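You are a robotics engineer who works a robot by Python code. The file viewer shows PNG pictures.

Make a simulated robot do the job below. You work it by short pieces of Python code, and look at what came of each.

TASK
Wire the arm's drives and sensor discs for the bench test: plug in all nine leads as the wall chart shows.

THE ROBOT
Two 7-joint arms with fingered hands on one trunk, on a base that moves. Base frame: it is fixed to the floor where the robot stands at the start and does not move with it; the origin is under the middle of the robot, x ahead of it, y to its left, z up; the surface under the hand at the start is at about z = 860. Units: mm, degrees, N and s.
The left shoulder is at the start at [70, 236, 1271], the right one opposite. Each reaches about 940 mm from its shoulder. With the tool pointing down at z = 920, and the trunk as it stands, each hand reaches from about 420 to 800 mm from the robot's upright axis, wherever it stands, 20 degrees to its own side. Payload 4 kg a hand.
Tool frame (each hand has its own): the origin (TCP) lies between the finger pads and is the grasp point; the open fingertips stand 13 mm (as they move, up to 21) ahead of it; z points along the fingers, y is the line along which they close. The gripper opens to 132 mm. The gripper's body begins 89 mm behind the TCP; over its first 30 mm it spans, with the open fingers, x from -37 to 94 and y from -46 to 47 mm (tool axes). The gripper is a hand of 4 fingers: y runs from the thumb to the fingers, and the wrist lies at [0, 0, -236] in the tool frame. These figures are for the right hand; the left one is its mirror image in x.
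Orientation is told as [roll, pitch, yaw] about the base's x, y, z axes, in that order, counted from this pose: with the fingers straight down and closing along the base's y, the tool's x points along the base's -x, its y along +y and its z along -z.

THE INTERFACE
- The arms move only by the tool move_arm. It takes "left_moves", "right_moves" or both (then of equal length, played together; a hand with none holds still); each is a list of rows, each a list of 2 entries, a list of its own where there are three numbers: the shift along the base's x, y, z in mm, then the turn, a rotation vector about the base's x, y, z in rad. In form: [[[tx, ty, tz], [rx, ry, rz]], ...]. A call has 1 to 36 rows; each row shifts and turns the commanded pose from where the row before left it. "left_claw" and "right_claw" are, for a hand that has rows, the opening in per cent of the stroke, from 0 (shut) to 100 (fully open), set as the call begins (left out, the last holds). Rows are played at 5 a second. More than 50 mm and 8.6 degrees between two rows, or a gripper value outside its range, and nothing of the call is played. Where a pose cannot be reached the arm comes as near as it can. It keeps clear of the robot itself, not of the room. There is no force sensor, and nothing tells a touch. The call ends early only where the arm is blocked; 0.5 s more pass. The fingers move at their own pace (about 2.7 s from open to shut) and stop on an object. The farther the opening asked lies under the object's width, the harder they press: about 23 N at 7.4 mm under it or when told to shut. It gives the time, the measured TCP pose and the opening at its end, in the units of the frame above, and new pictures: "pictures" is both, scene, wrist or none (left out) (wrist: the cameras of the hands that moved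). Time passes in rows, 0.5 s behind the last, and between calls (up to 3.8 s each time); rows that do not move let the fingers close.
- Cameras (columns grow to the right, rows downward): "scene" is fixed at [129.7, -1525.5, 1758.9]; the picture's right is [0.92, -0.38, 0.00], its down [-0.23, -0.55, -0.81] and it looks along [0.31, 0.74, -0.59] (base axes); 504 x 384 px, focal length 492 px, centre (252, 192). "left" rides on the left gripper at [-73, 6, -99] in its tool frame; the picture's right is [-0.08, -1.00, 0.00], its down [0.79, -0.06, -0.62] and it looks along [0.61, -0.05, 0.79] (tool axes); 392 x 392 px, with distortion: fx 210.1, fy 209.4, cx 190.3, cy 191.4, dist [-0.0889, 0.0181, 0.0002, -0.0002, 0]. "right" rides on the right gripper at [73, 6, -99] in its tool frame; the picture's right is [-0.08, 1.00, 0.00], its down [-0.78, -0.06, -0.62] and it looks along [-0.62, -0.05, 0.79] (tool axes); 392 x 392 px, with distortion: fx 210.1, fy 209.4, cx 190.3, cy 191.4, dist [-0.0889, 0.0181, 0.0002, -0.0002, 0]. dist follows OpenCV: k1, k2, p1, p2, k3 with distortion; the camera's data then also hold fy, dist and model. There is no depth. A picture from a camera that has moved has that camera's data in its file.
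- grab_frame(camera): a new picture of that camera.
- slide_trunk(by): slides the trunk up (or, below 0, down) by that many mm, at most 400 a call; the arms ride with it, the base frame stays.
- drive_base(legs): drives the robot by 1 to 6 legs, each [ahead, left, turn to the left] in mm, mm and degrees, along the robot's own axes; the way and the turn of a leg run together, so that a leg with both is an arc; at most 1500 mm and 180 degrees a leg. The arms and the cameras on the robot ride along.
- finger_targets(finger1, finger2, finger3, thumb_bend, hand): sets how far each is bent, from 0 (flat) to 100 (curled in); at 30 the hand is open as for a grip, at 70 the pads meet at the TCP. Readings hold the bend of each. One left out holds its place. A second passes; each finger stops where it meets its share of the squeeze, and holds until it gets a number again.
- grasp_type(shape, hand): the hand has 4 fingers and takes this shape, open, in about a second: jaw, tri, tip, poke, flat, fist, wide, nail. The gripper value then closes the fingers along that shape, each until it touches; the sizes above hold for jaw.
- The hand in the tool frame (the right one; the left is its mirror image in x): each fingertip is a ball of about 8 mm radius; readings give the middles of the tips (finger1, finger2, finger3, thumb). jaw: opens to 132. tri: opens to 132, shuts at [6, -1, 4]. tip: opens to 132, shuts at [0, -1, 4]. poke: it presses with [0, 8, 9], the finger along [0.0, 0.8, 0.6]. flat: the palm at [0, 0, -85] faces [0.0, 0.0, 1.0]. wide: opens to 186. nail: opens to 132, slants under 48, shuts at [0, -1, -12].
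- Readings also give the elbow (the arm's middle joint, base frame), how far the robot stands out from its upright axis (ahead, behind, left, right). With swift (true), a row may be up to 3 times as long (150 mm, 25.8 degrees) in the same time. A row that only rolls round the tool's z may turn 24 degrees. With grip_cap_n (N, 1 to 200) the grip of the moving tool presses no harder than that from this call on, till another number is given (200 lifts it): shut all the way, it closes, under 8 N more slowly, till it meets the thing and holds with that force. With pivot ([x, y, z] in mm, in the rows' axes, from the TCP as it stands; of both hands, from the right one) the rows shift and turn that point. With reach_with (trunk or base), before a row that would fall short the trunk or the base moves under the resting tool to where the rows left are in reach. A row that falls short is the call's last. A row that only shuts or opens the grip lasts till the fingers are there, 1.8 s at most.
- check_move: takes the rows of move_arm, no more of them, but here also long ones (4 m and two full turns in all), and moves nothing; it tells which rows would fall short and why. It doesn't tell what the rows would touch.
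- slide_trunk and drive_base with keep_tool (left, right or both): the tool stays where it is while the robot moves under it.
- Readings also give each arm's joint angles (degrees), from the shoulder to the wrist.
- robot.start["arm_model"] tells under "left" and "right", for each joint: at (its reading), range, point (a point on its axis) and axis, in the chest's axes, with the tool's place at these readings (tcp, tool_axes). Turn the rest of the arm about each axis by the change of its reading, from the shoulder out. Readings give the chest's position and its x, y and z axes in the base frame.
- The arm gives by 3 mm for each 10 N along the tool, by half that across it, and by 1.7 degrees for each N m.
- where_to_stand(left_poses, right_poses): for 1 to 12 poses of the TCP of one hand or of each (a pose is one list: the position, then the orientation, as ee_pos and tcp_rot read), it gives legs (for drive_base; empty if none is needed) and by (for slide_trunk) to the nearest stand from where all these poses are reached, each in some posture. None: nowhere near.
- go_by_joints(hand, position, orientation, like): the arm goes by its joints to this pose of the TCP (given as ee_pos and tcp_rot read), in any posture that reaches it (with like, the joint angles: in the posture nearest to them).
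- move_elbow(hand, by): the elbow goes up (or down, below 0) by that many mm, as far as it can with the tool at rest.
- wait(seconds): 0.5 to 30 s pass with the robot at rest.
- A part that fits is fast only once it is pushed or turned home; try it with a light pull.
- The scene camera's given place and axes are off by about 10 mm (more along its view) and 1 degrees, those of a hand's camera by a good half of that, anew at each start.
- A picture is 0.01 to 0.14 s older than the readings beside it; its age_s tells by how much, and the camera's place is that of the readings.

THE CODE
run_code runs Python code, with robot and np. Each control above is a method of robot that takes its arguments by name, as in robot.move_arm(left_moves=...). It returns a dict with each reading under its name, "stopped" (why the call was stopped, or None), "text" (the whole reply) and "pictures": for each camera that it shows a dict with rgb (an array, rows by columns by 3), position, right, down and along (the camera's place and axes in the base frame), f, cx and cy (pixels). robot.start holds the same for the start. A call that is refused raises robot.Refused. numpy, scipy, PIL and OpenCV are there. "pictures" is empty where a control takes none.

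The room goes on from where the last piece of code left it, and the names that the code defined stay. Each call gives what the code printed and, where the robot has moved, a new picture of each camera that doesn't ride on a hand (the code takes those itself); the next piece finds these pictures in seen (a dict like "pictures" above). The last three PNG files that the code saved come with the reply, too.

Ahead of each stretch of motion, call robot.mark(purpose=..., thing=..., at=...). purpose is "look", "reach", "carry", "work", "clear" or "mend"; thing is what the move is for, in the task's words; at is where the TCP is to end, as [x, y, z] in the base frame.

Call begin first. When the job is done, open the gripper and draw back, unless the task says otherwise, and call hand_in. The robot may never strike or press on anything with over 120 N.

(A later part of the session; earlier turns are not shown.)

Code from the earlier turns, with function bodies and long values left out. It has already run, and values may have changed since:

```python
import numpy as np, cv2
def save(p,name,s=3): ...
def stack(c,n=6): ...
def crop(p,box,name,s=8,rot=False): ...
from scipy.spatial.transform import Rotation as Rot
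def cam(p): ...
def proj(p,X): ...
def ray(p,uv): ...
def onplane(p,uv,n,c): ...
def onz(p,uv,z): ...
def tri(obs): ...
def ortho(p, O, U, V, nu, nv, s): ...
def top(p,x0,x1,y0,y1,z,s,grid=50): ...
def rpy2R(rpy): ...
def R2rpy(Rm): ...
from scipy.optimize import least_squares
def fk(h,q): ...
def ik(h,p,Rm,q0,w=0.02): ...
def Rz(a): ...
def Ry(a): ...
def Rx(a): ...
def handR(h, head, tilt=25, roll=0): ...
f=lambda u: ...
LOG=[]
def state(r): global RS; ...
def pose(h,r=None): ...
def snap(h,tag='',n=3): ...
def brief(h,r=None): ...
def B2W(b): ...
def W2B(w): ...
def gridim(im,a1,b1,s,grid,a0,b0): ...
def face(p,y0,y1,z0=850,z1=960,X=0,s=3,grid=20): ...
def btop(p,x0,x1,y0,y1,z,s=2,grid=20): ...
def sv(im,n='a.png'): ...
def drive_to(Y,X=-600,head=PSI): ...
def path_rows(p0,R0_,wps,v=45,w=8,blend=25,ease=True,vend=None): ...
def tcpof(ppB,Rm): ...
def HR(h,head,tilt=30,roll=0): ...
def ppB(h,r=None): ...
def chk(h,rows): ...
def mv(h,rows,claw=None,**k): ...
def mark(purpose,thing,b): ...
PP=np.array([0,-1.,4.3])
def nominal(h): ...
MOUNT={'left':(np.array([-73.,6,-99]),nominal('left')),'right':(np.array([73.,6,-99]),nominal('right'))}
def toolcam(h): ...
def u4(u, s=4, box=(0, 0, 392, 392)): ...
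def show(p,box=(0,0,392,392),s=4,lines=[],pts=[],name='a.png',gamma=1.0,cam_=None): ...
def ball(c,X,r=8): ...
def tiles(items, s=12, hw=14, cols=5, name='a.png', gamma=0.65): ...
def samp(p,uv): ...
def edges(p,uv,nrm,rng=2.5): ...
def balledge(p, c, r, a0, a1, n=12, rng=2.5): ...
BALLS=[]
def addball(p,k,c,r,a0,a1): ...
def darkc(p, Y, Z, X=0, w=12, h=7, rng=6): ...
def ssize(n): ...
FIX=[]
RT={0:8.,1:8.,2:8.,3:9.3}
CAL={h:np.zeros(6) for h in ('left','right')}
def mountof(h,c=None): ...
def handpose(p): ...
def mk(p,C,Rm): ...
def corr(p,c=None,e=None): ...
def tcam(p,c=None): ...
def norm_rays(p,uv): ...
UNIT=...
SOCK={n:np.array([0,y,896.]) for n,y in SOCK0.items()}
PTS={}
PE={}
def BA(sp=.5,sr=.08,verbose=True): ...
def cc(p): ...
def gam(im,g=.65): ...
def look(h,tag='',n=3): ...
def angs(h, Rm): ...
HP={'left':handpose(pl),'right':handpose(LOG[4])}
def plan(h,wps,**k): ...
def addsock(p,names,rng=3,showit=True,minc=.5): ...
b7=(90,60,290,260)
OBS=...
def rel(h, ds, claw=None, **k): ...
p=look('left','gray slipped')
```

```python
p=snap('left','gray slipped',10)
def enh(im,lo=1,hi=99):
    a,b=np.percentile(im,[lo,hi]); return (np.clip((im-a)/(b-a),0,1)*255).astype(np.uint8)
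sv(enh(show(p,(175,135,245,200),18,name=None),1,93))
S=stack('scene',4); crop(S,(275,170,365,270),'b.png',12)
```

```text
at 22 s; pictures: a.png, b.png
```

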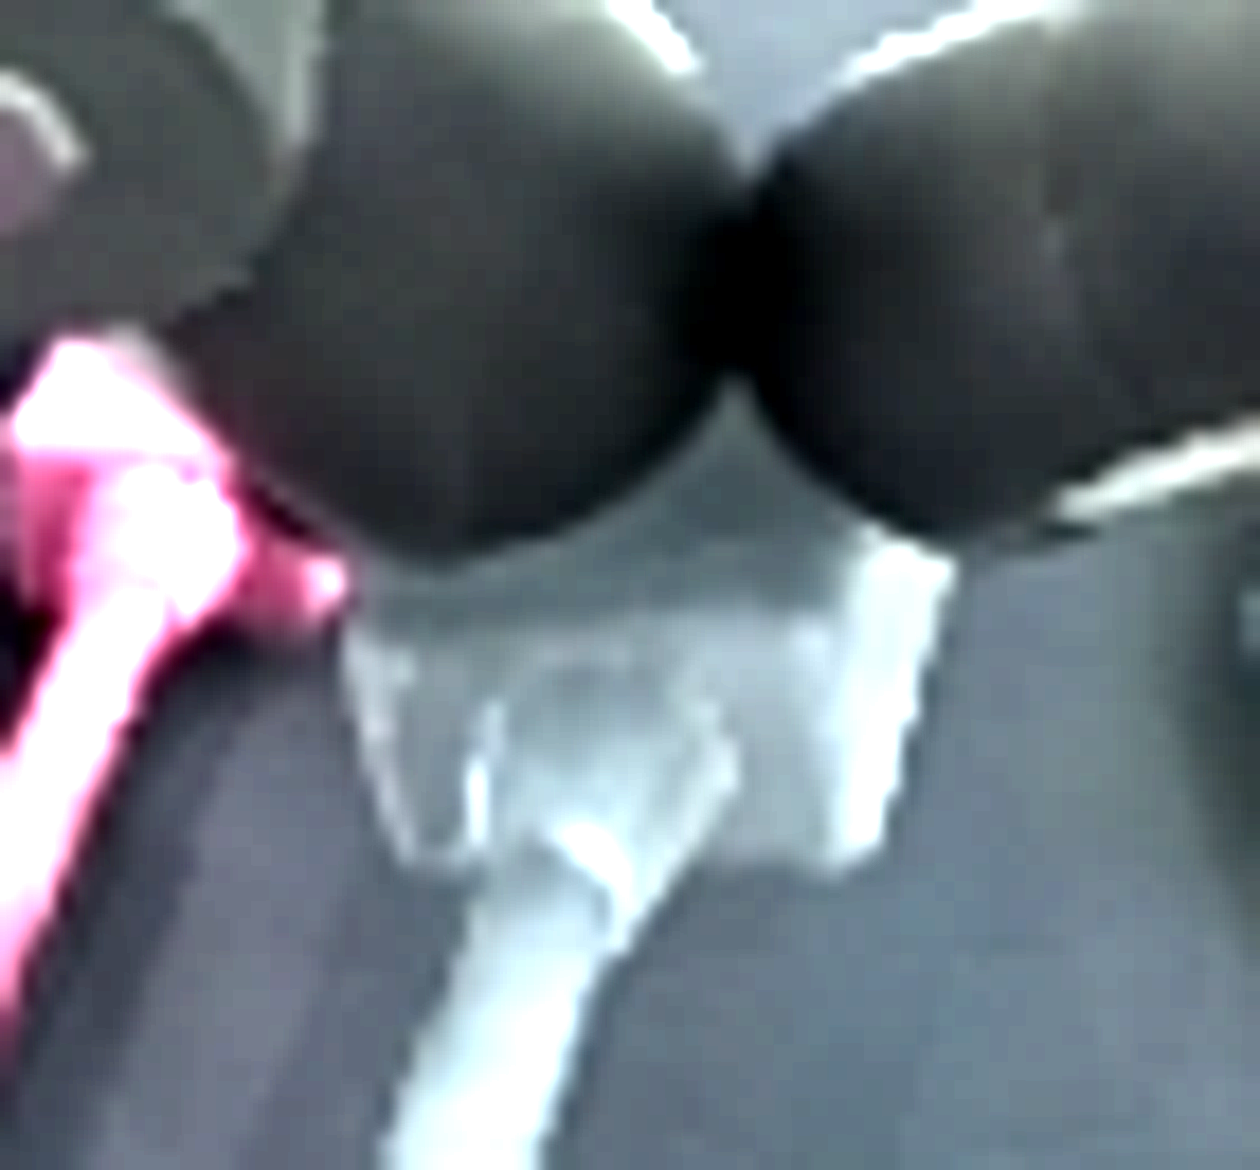

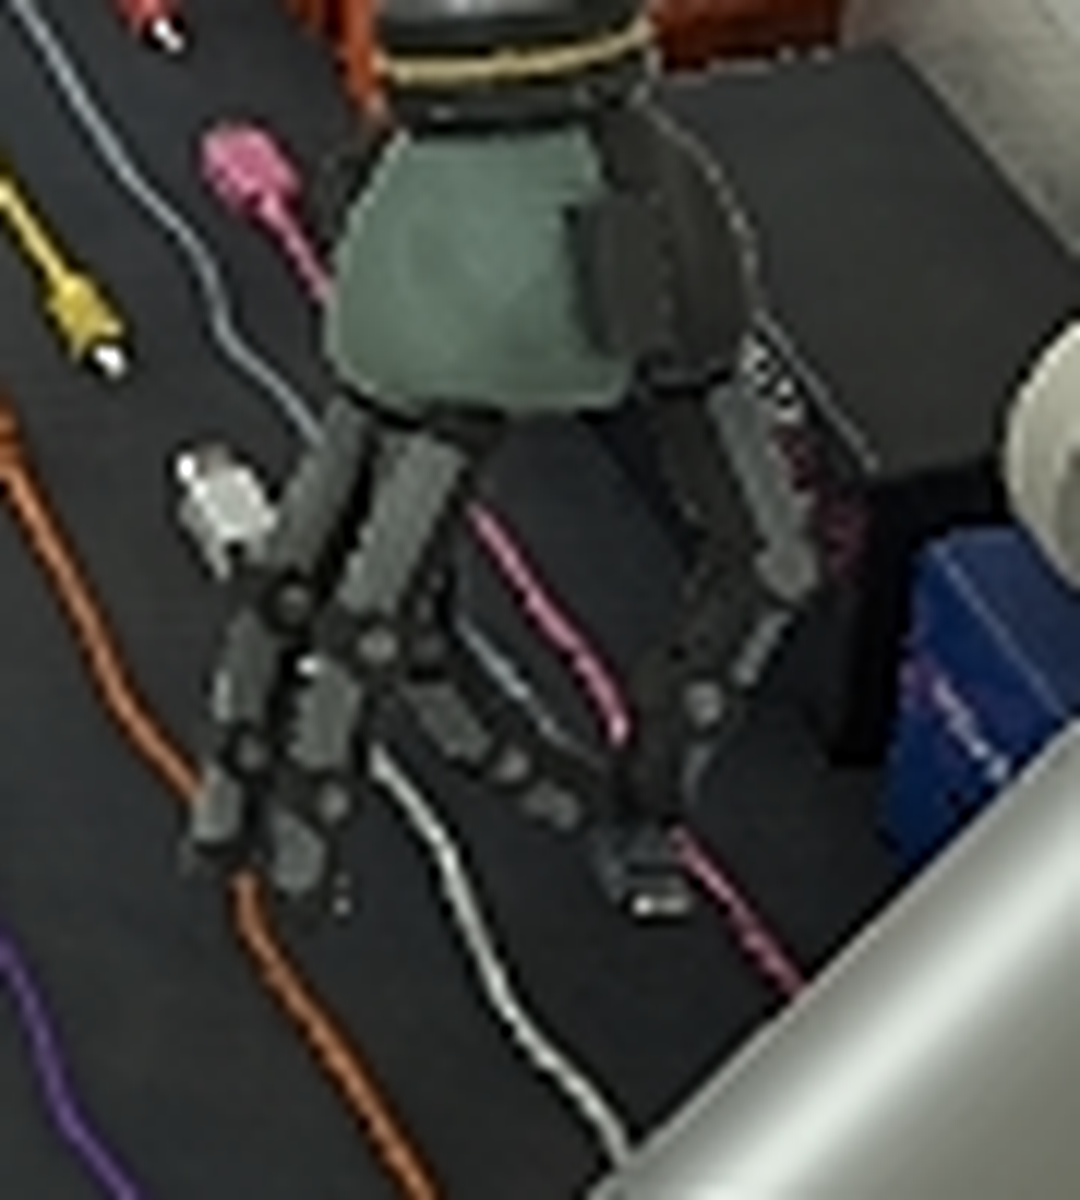

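```python
PTS['scL']=np.array([-2.5,-659.5,868.]); PTS['scD']=np.array([-2.5,-695.,868.]); PTS['scE']=np.array([-2.5,-868.,868.])
def blob(p,uv,r):
    uv=np.array(uv,float); g=p['rgb'].astype(float).max(2); yy,xx=np.mgrid[:392,:392]
    for k in range(6):
        d=np.hypot(xx-uv[0],yy-uv[1]); bg=np.percentile(g[(d>r*1.3)&(d<r*2)],35); w=np.clip(bg*.85-g,0,None)*(d<r*1.6)
        if w.sum()==0: return None
        uv=np.array([(w*xx).sum(),(w*yy).sum()])/w.sum()
    return uv
it=[]; cand=[]
for i in [2,3,6,7,8,9,13]:
    q=cc(LOG[i])
    for n in ['scL','scD']:
        uv=proj(q,B2W(PTS[n]))[0]
        if not(8<uv[0]<384 and 8<uv[1]<384): continue
        r_=max(1.6,2.6*210/np.linalg.norm(B2W(PTS[n])-q['position'])); u=blob(LOG[i],uv,r_)
        if u is not None: cand.append((i,n,u,.35)); it.append((LOG[i],u,'%d %s'%(i,n)))
for i in [7,8,9,13]:
    q=cc(LOG[i])
    for n in ['REAR','MID','FRONT']:
        it.append((LOG[i],proj(q,B2W(SOCK[n]))[0],'%d %s'%(i,n)))
tiles(it,s=8,hw=14,cols=7)
```

```text
at 22 s; pictures: a.png
```

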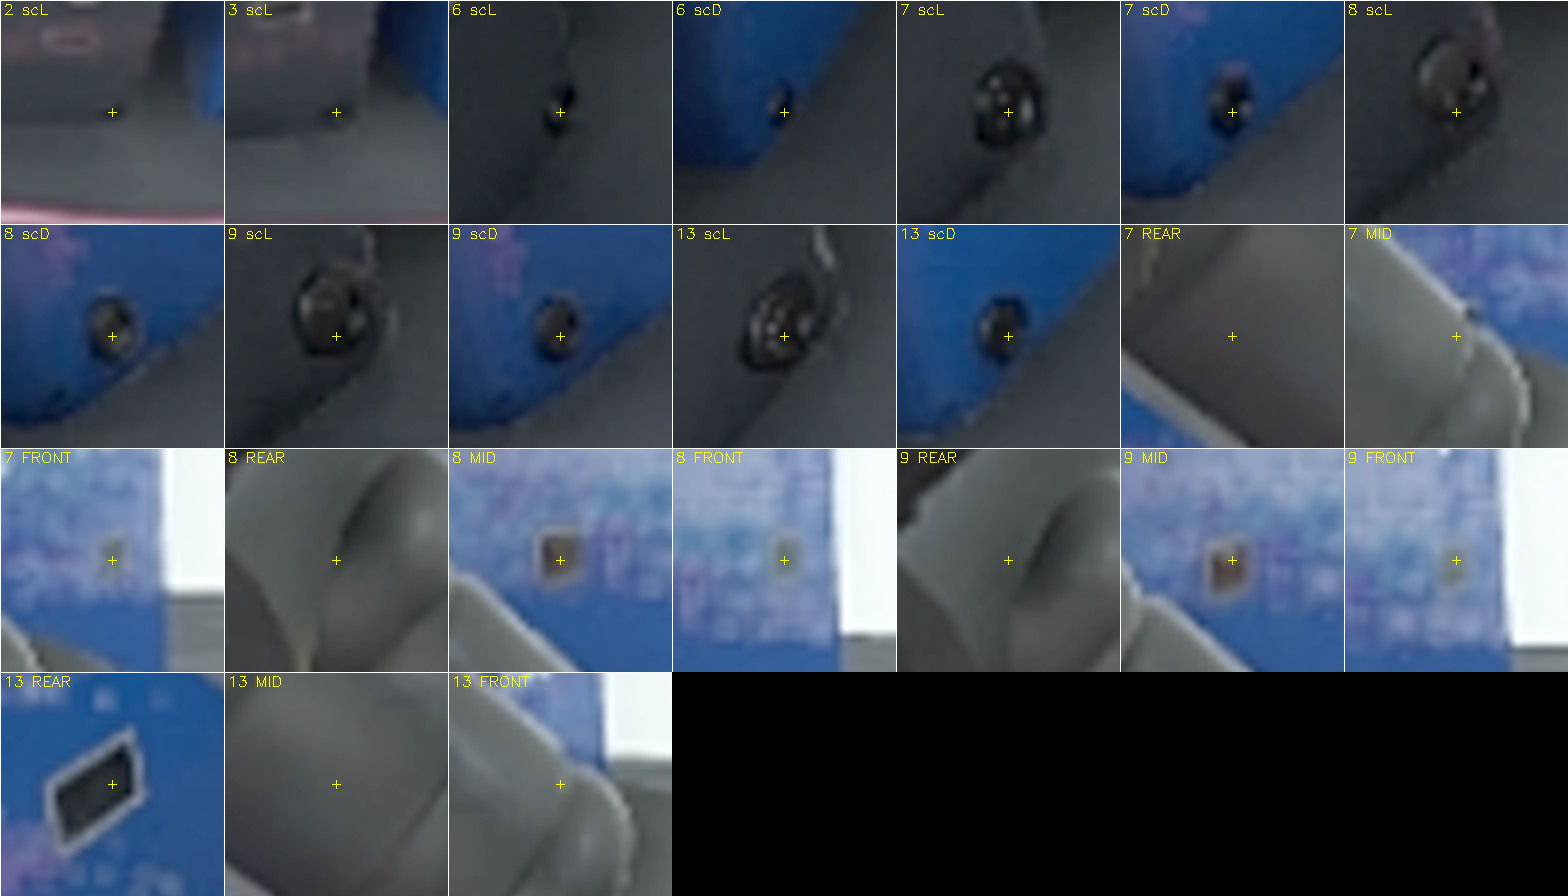

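```python
offs={'6 scL':(0,-3),'6 scD':(-5,-7),'7 scL':(0,-6),'7 scD':(-1,-8),'8 scL':(-5,-35),'8 scD':(-1,-8),'9 scL':(-4,-24),'9 scD':(-3,-7),'13 scL':(-1,-13),'13 scD':(-6,-7),'7 FRONT':(0,0),'8 MID':(-1,-5),'8 FRONT':(1,-3),'9 MID':(-5,8),'9 FRONT':(-4,7),'13 REAR':(-16,9)}
for p_,uv,lab in it:
    if lab in offs: OBS.append((p_['i'],lab.split()[1],uv-np.array(offs[lab])/8,.3))
PTS['gBL']=np.array([-68.6,-676.6,861]); PTS['gBR']=np.array([-85,-676.6,861])
for i,d in {7:dict(gBL=(516,876),gBR=(699,882)),8:dict(gRL=(504,611),gRR=(710,618),gFL=(551,478),gFR=(721,484),gBL=(508,705),gBR=(699,714)),9:dict(gRL=(517,604),gRR=(724,616),gFL=(562,474),gFR=(734,481),gBL=(520,699),gBR=(715,713))}.items():
    for n,u in d.items(): OBS.append((i,n,u4(u,7,b7),.4))
def handpose(p):  # tool pose: mean of the picture's camera data and the reading beside it
    C,Rm,_,_=cam(p); t,M=MOUNT[p['hand']]; Rt=Rm.T@M; a=C-Rt@t
    R2=Rot.from_matrix([Rt,p['Rt']]).mean().as_matrix(); return (a+p['tcp'])/2,R2
src_=None
def BA(sp=.8,sr=.09,verbose=True,use=None):
    OB_=[o for o in OBS if use is None or o[0] in use]
    pics=sorted({o[0] for o in OB_}|{o[0] for o in FIX}); names=sorted({o[1] for o in OB_ if o[1] in SOCK}); free=sorted({o[1] for o in OB_ if o[1] in PTS})
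    br=[norm_rays(LOG[i],e) for i,k,e in BALLS]
    x0=np.r_[CAL['left'],CAL['right'],0,0,900,np.concatenate([SOCK[n] for n in names]),np.concatenate([PTS[n] for n in free]) if free else [],np.concatenate([PE.get(i,np.zeros(6)) for i in pics]),np.zeros(3*len(BALLS))]
    def un(x):
        c={'left':x[:6],'right':x[6:12]}; pl_=x[12:15]; k=15; S={}
        for n in names+free: S[n]=x[k:k+3]; k+=3
        E={}
        for i in pics: E[i]=x[k:k+6]; k+=6
        return c,pl_,S,E,x[k:].reshape(-1,3)
    by={i:[o for o in OB_ if o[0]==i] for i in pics}; cache={}
    def res(x,det=False):
        c,pl_,S,E,T=un(x); r=[]; D={}
        for h in c: r+=[c[h][:3]/5,c[h][3:]/.6]
        for n in names: r.append([(S[n][0]-pl_[0]-pl_[1]*(S[n][1]+500)/1000)/.15,(S[n][2]-pl_[2])/.1])
        for u,l in UNIT.items():
            if u=='SH': continue
            for a,b in zip(l,l[1:]):
                if a in S and b in S: r.append([(S[a][1]-S[b][1]-(60 if u=='DS' else 36))/.05])
        for i in pics:
            key=(i,c[LOG[i]['hand']].tobytes(),E[i].tobytes())
            if key not in cache: cache[key]=corr(LOG[i],c[LOG[i]['hand']],E[i])
            q=cache[key]; r+=[E[i][:3]/sp,E[i][3:]/sr]
            if by[i]:
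                d=proj(q,B2W([S[o[1]] for o in by[i]]))-np.array([o[2] for o in by[i]]); r.append((d/np.array([o[3] for o in by[i]])[:,None]).ravel()); D[i]=d
            for o in FIX:
                if o[0]==i: r.append((proj(q,o[1])[0]-o[2])/o[3])
        mo={h:mountof(h,c[h]) for h in c}
        for (i,k,e),v,t in zip(BALLS,br,T):
            tt,M=mo[LOG[i]['hand']]; X=M@(LOG[i]['tips'][k]+t-tt); Dn=np.linalg.norm(X)
            d=(np.arccos(v@X/Dn)-np.arcsin(RT[k]/Dn))*Dn; r+=[d/.35,t/.6]
        return D if det else np.concatenate([np.ravel(a) for a in r])
    s=least_squares(res,x0,loss='soft_l1',f_scale=2,max_nfev=15); c,pl_,S,E,T=un(s.x)
    sd=np.sqrt(np.diag(np.linalg.inv(s.jac.T@s.jac)))
    for h in c: CAL[h]=c[h].copy()
    for n in names: SOCK[n]=S[n].copy()
    for n in free: PTS[n]=S[n].copy()
    PE.update(E)
    if verbose:
        print('cost',round(s.cost,1),len(s.fun)); print('left',CAL['left'].round(2),sd[:6].round(2)); print('right',CAL['right'].round(2),sd[6:12].round(2)); print('plane',pl_.round(2),sd[12:15].round(2))
        print({n:S[n].round(1).tolist() for n in S}); D=res(s.x,True)
        for i in pics:
            tp,Rt=truepose(LOG[i]); print(i,LOG[i]['hand'],E[i].round(2),'rms',np.sqrt((D[i]**2).mean()).round(2) if i in D else '','pp',W2B(tp+Rt@PP).round(1))
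def truepose(p):
    tp,Rt=handpose(p); e=PE.get(p['i'],np.zeros(6)); return tp+e[:3],Rot.from_rotvec(np.radians(e[3:])).as_matrix()@Rt
BA()
```

```text
cost 66.0 410
left [ 3.52  2.69  6.36 -0.58  0.41  0.29] [0.41 0.56 0.59 0.25 0.13 0.12]
right [ 2.42 -0.36 -1.43  0.2  -0.33  0.22] [0.55 0.65 0.69 0.11 0.15 0.13]
plane [ -1.54   0.21 899.73] [0.83 2.47 0.61]
{'A': [-1.6, -570.0, 899.7], 'B': [-1.5, -606.0, 899.7], 'C': [-1.6, -642.0, 899.7], 'EL_IN': [-1.5, -327.7, 899.7], 'EL_OUT': [-1.5, -291.6, 899.7], 'EL_P': [-1.5, -255.6, 899.7], 'FRONT': [-1.6, -843.0, 899.7], 'MID': [-1.6, -783.0, 899.8], 'NET': [-1.6, -534.0, 899.7], 'REAR': [-1.6, -723.0, 899.8], 'SUP_B': [-1.5, -150.2, 899.7], 'SUP_C': [-1.4, -186.2, 899.7], 'WR_IN': [-1.5, -463.4, 899.7], 'WR_OUT': [-1.5, -427.4, 899.7], 'WR_P': [-1.5, -391.4, 899.7], 'gBL': [-68.8, -676.4, 860.9], 'gBR': [-84.3, -676.8, 861.0], 'gFL': [-68.4, -702.8, 869.2], 'gFR': [-84.6, -701.2, 870.4], 'gRL': [-68.6, -676.6, 869.4], 'gRR': [-84.7, -676.4, 870.0], 'gTL': [-70.2, -710.1, 867.2], 'gTR': [-82.6, -711.4, 866.6], 'scD': [-2.2, -695.5, 868.1], 'scL': [-2.0, -659.7, 868.0]}
0 right [ 0.08 -0.08 -0.09 -0.01 -0.   -0.  ] rms 0.09 pp [-276.5 -532.5 1138.2]
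2 right [-0.22 -0.09 -0.01 -0.01  0.01 -0.01] rms 0.05 pp [-277.  -532.1 1138. ]
3 right [-0.13  0.87  0.38  0.02 -0.02  0.01] rms 0.13 pp [-216.  -489.7 1065.8]
6 left [ 0.99  0.24 -0.48 -0.05 -0.    0.01] rms 0.22 pp [ -91.3 -637.7  978.2]
7 left [-0.18 -0.43  0.47 -0.04 -0.   -0.03] rms 0.18 pp [ -76.8 -682.1  890.2]
8 left [0.38 0.45 0.25 0.02 0.02 0.01] rms 0.15 pp [ -77.3 -683.8  872.3]
9 left [-0.26  0.21 -0.11  0.06 -0.    0.02] rms 0.19 pp [ -76.1 -684.4  871.6]
13 left [-0.33 -0.14  0.23  0.01 -0.01 -0.02] rms 0.07 pp [ -76.9 -700.4  904.3]
at 22 s; pictures: none, as the robot has not moved
```

```python
def look(h,tag='',n=3):
    p=snap(h,tag,n); HP[h]=handpose(p); print('  pic',p['i'],'pp',W2B(HP[h][0]+HP[h][1]@PP).round(2),'ang',angs(h,HP[h][1]).round(2)); return p
mark("mend","gray lead",[-74,-708,879])
rel('left',[(1.5,-4,-9,0,0,2),(1.5,-3,-9,0,0,2),(0,-1,-5,0,0,1),(0,0,-2.5)])
p=look('left','gray low')
show(p,(90,60,290,260),7,gamma=.6)
```

```text
left None t 23.2 [666.1, -698.9, 883.7] [0.1, 27.8, 90.1] w 6.1 [26.0, 72.0, 26.0, 68.0] [[-23.6, 78.4, 3.9], [0.5, 5.5, 3.2], [22.4, 77.9, 3.7], [-0.2, -11.2, 1.3]] [86.3, 28.2, -105.0, 96.9, -47.2, 3.2, -17.7]
  pp [ -72.5 -708.8  879.9]
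  pic 14 pp [ -72.54 -708.66  879.3 ] ang [-85.47  27.81  -0.06]
at 23 s; pictures: scene, a.png
```

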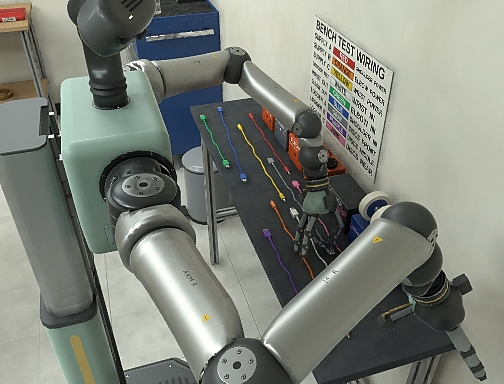

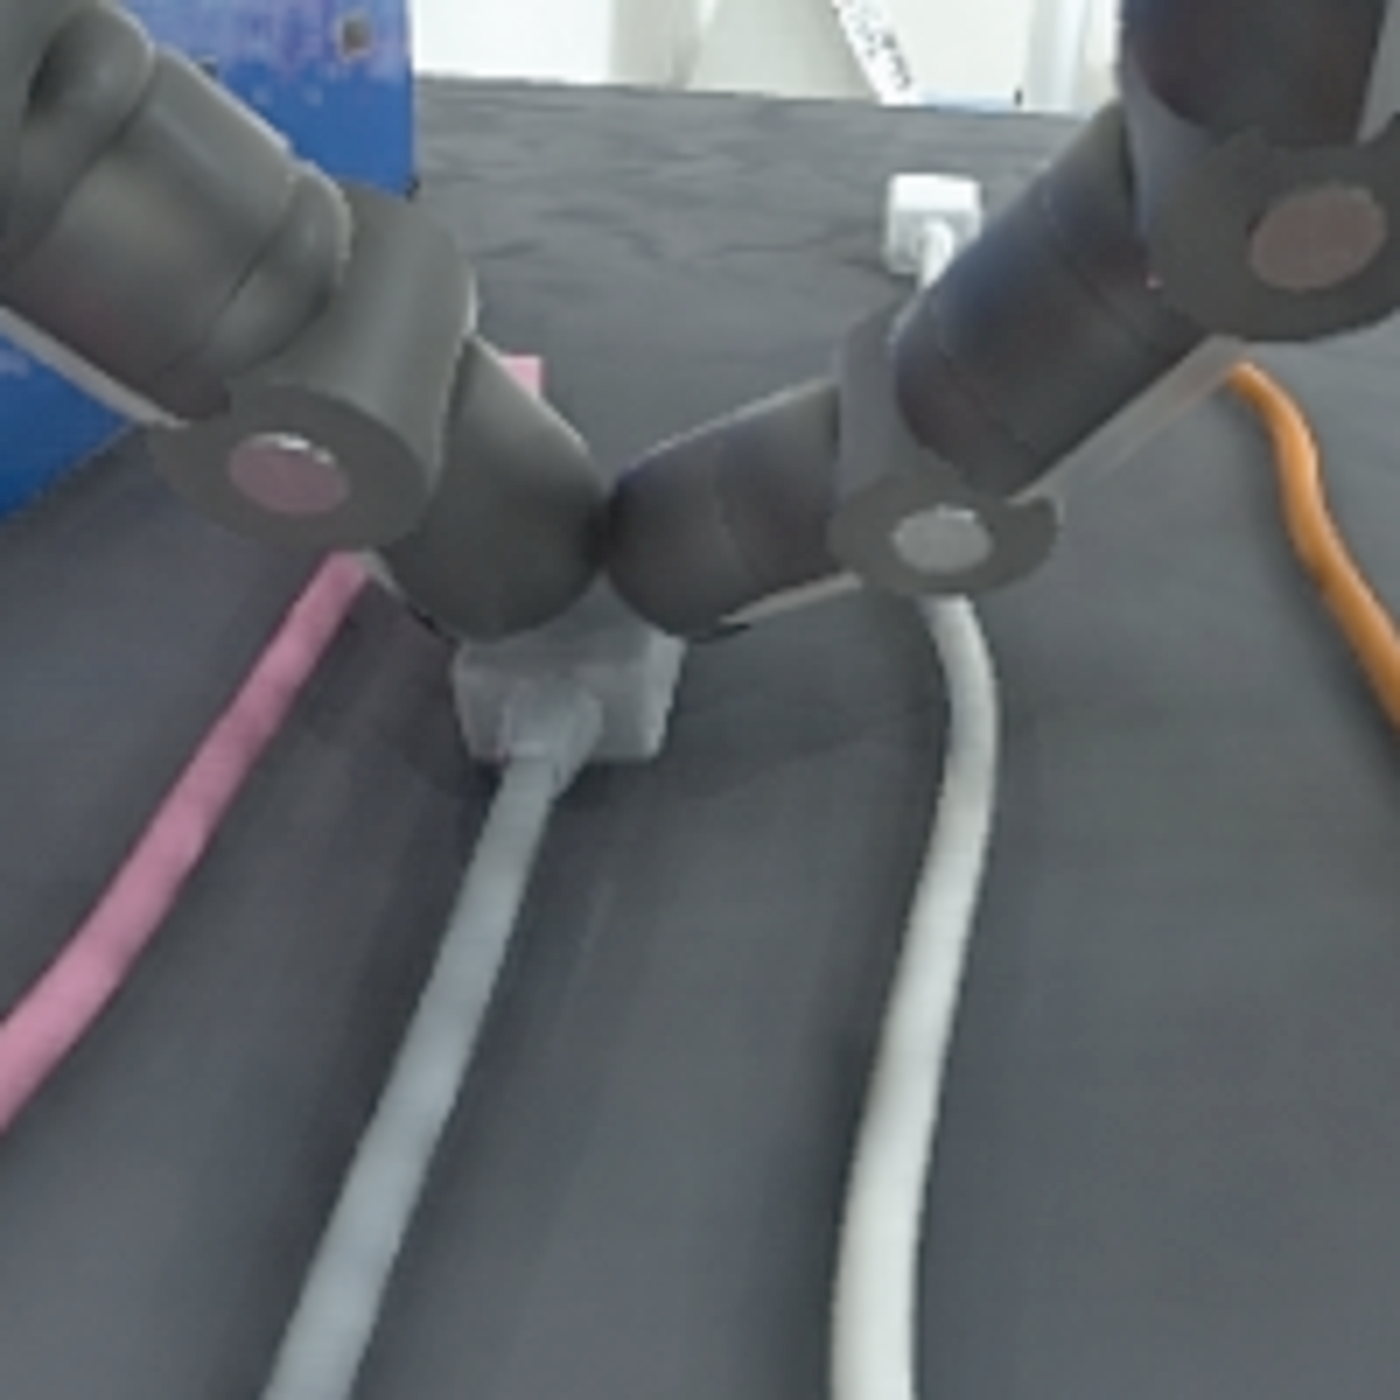

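```python
rel('left',[(0,0,-2),(0,0,0)],claw=14.5)
p=look('left','gray released')
show(p,(90,60,290,260),7,gamma=.6)
sv(gam(btop(cc(p),-120,-20,-760,-660,869.6,s=8,grid=10)),'b.png')
```

```text
left None t 24.1 [665.0, -697.8, 880.0] [-0.1, 27.8, 90.2] w 21.1 [4.0, 64.0, 2.0, 63.0] [[-22.8, 98.8, -8.7], [0.6, 18.1, 5.5], [22.9, 100.2, -11.1], [0.0, -20.3, 3.7]] [86.0, 28.3, -105.1, 96.9, -46.9, 2.9, -18.0]
  pp [ -73.7 -707.8  876.2]
  pic 15 pp [ -73.09 -707.21  875.49] ang [-85.35  27.83   0.08]
at 24 s; pictures: scene, a.png, b.png
```

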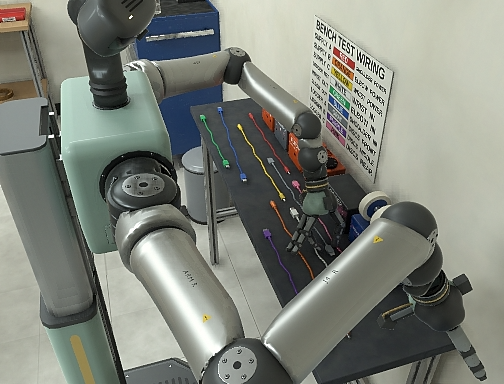

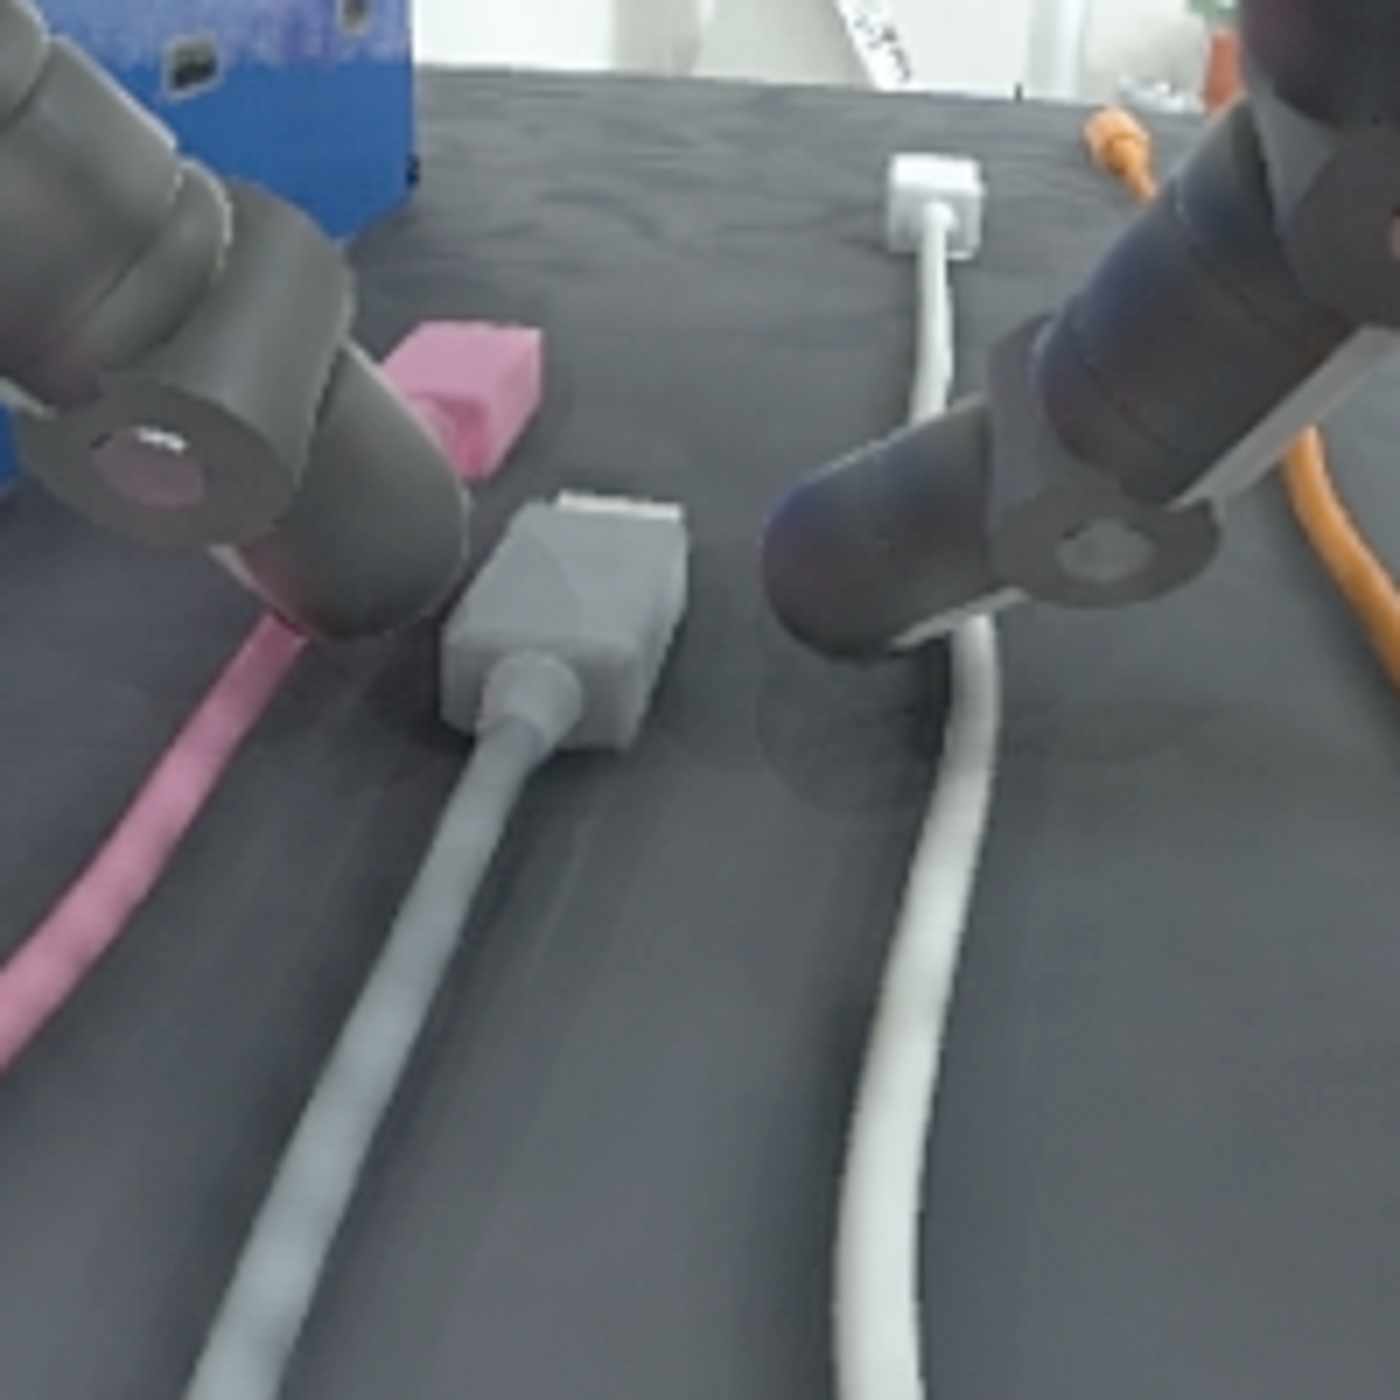

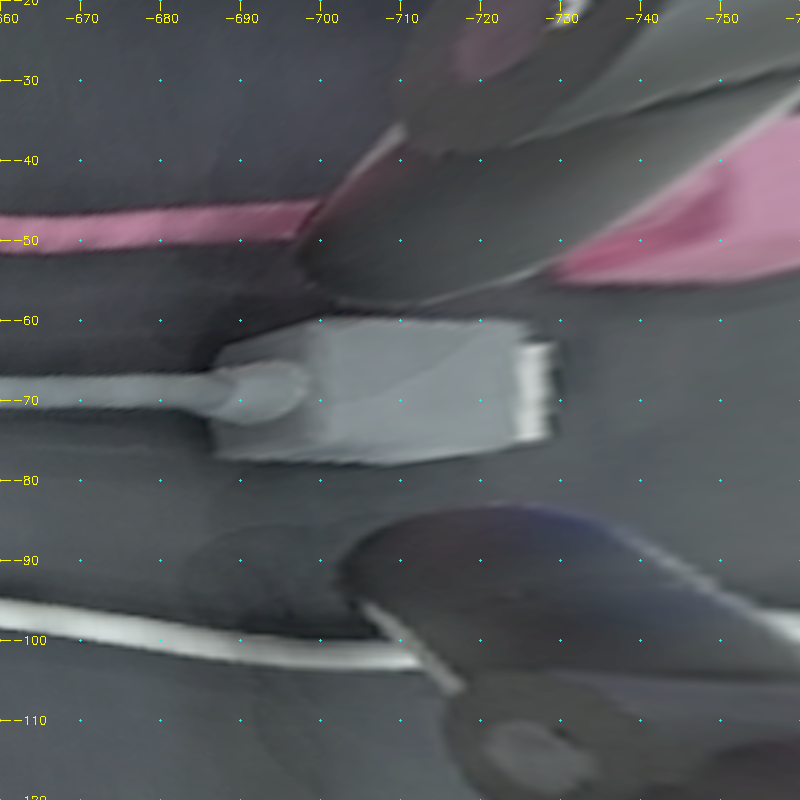

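```python
rel('left',[(4.5,0,-1,0,0,-4.6),(0,0,-2.8)])
rel('left',[(0,0,0)],claw=0,grip_cap_n=3)
p=look('left','gray light')
a=show(p,(130,110,260,210),7,gamma=.6,name=None)
rel('left',[(-2.5,0,0),(-2.7,0,-1),(0,0,-2.5),(0,0,-2.5)])
p=look('left','gray light down')
b=show(p,(130,110,260,210),7,gamma=.6,name=None); sv(np.vstack([a,b]))
```

```text
left None t 25.2 [668.5, -698.7, 876.1] [0.2, 28.1, 85.8] w 19.9 [5.0, 64.0, 1.0, 64.0] [[-23.1, 98.8, -7.3], [0.6, 18.1, 5.5], [22.5, 102.5, -12.0], [-0.1, -19.4, 3.5]] [86.2, 27.0, -105.9, 93.7, -46.9, 6.8, -23.2]
  pp [ -70.3 -708.5  872.3]
left None t 26.4 [668.6, -698.8, 876.1] [0.2, 28.1, 85.8] w 11.7 [8.0, 66.0, 5.0, 67.0] [[-23.6, 93.6, -5.2], [-0.1, 14.0, 4.5], [23.3, 97.8, -7.1], [0.2, -14.3, 3.2]] [86.2, 27.0, -105.9, 93.7, -46.9, 6.8, -23.1]
  pp [ -70.2 -708.6  872.3]
  pic 16 pp [ -68.95 -708.37  872.43] ang [-89.8   28.06  -0.16]
left None t 27.5 [666.3, -698.8, 875.3] [-0.1, 28.2, 85.6] w 11.6 [7.0, 66.0, 8.0, 67.0] [[-24.1, 96.2, -5.7], [-0.3, 15.2, 5.6], [23.3, 96.5, -5.7], [-0.3, -14.8, 3.1]] [85.9, 27.5, -105.8, 94.5, -46.6, 6.0, -23.2]
  pp [ -72.5 -708.8  871.5]
  pic 17 pp [ -72.09 -708.77  870.84] ang [-89.92  28.15   0.13]
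at 28 s; pictures: scene, a.png
```

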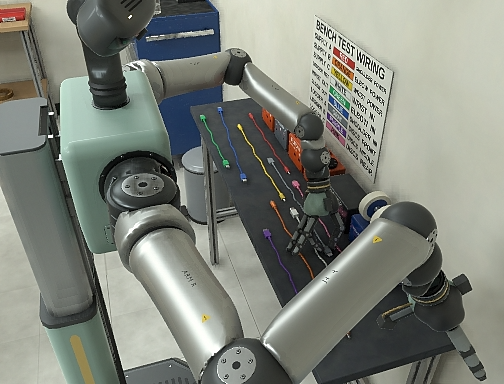

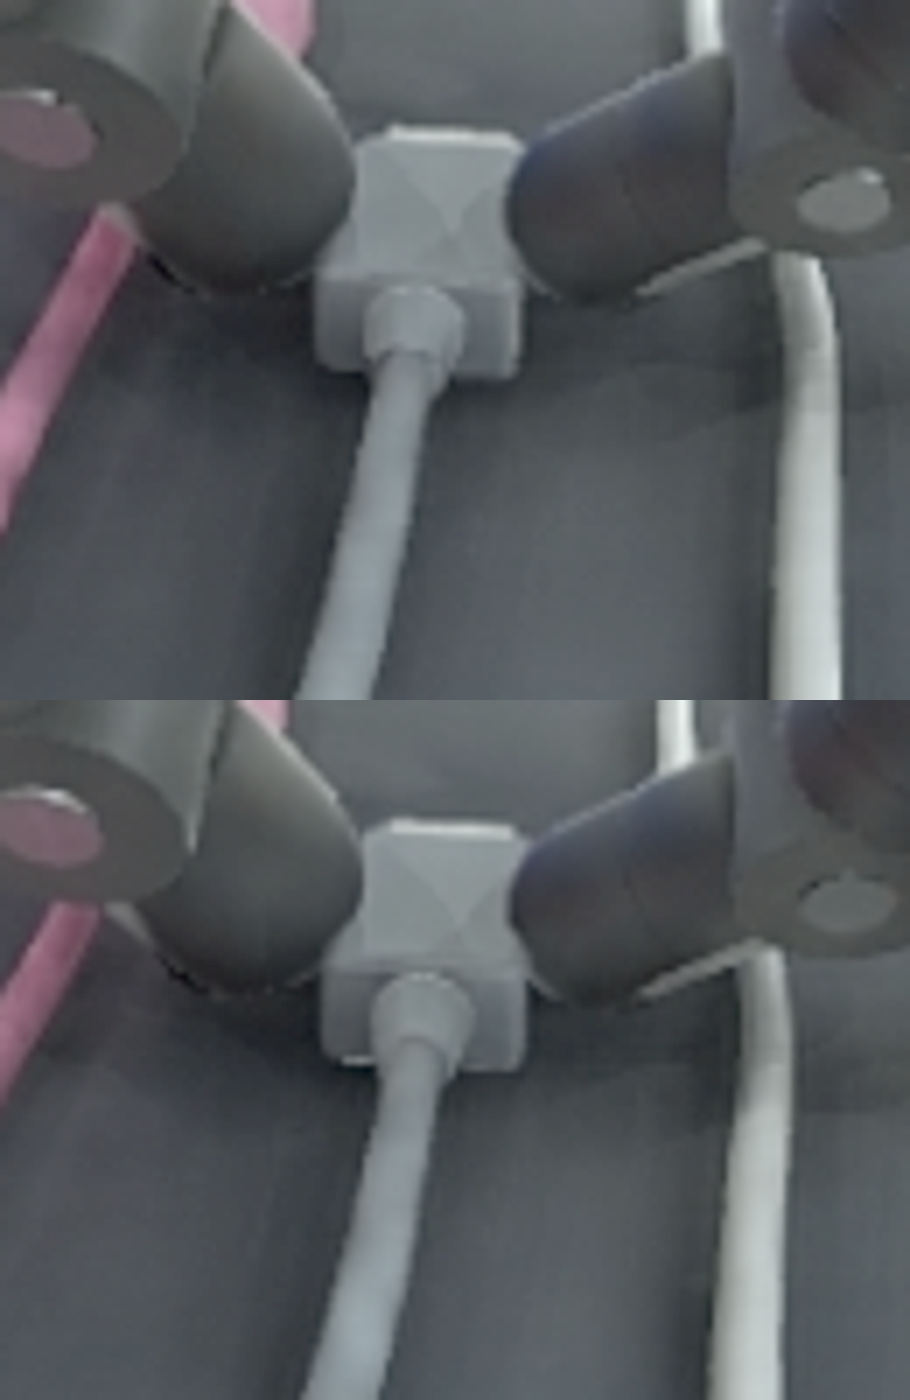

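```python
rel('left',[(0,0,1.5)],claw=0,grip_cap_n=6)
mark("carry","gray lead",[-60,-842,907])
rel('left',[(0,0,5),(0,-2,8),(-2,-8,12),(-3,-15,12)])
p=look('left','gray lifted2')
show(p,(90,60,290,260),7,gamma=.6)
```

```text
left None t 28.2 [666.1, -698.7, 875.5] [0.0, 28.1, 85.6] w 11.1 [13.0, 66.0, 12.0, 67.0] [[-22.6, 91.2, -3.1], [0.5, 13.9, 4.9], [23.3, 92.2, -3.8], [-0.3, -14.8, 3.1]] [85.9, 27.5, -105.8, 94.6, -46.7, 6.1, -23.1]
  pp [ -72.7 -708.7  871.7]
left None t 29.5 [658.1, -722.3, 911.2] [0.1, 27.9, 85.7] w 10.4 [26.0, 66.0, 27.0, 67.0] [[-23.6, 78.0, 2.2], [0.5, 13.9, 4.9], [22.9, 76.8, 2.8], [-0.4, -13.9, 3.5]] [89.7, 25.3, -104.3, 97.0, -49.0, 6.8, -17.5]
  pp [ -78.8 -732.8  907.4]
  pic 18 pp [ -78.4  -732.09  907.01] ang [-89.89  27.92  -0.09]
at 30 s; pictures: scene, a.png
```

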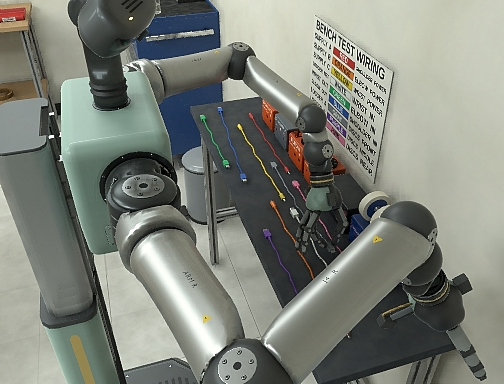

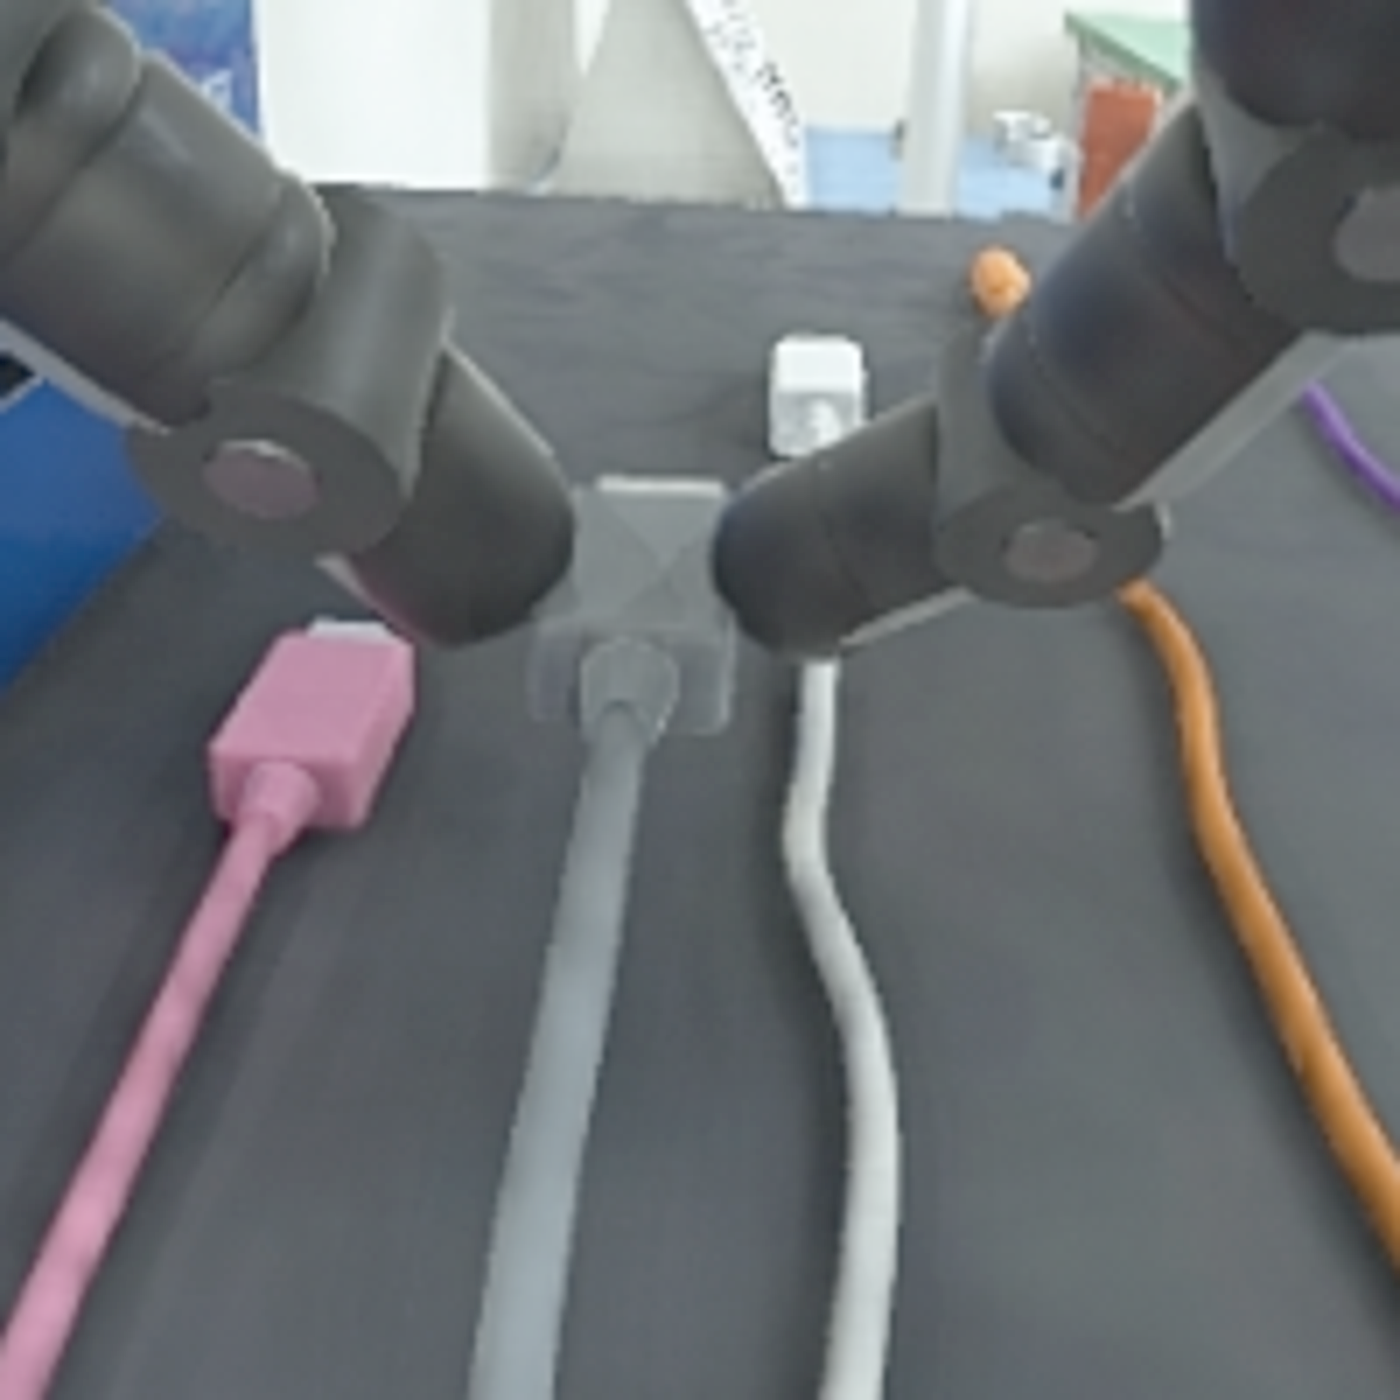

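```python
rows=plan('left',[([-112,-800,909],HR('left',-62,28)),([-108,-852,909],HR('left',-22,28)),([-56,-843,907.5],HR('left',0,28))],v=30,w=7.5)
chk('left',rows); mv('left',rows)
p=look('left','gray at FRONT')
show(p,(0,0,392,392),3,gamma=.7,name='b.png')
show(p,(130,120,260,230),10,gamma=.6)
```

```text
14 every row is in reach
left fingertips at the last pose, as now bent (base frame): [[646.0, -914.0, 896.0], [672.0, -852.0, 905.0], [686.0, -916.0, 918.0], [674.0, -824.0, 906.0]]
left None t 32.9 [670.8, -838.3, 910.0] [0.0, 28.3, 175.6] w 0.1 [25.0, 71.0, 19.0, 70.0] [[-23.3, 80.2, 2.7], [-0.5, 6.0, 5.5], [23.3, 86.4, -0.1], [0.0, -7.2, 3.1]] [91.9, -14.6, -106.1, 78.3, -75.7, -23.3, 93.5]
  pp [ -56.  -844.5  906.2]
  pic 19 pp [ -56.21 -844.68  906.1 ] ang [ 0.12 28.31 -0.03]
at 33 s; pictures: scene, b.png, a.png
```

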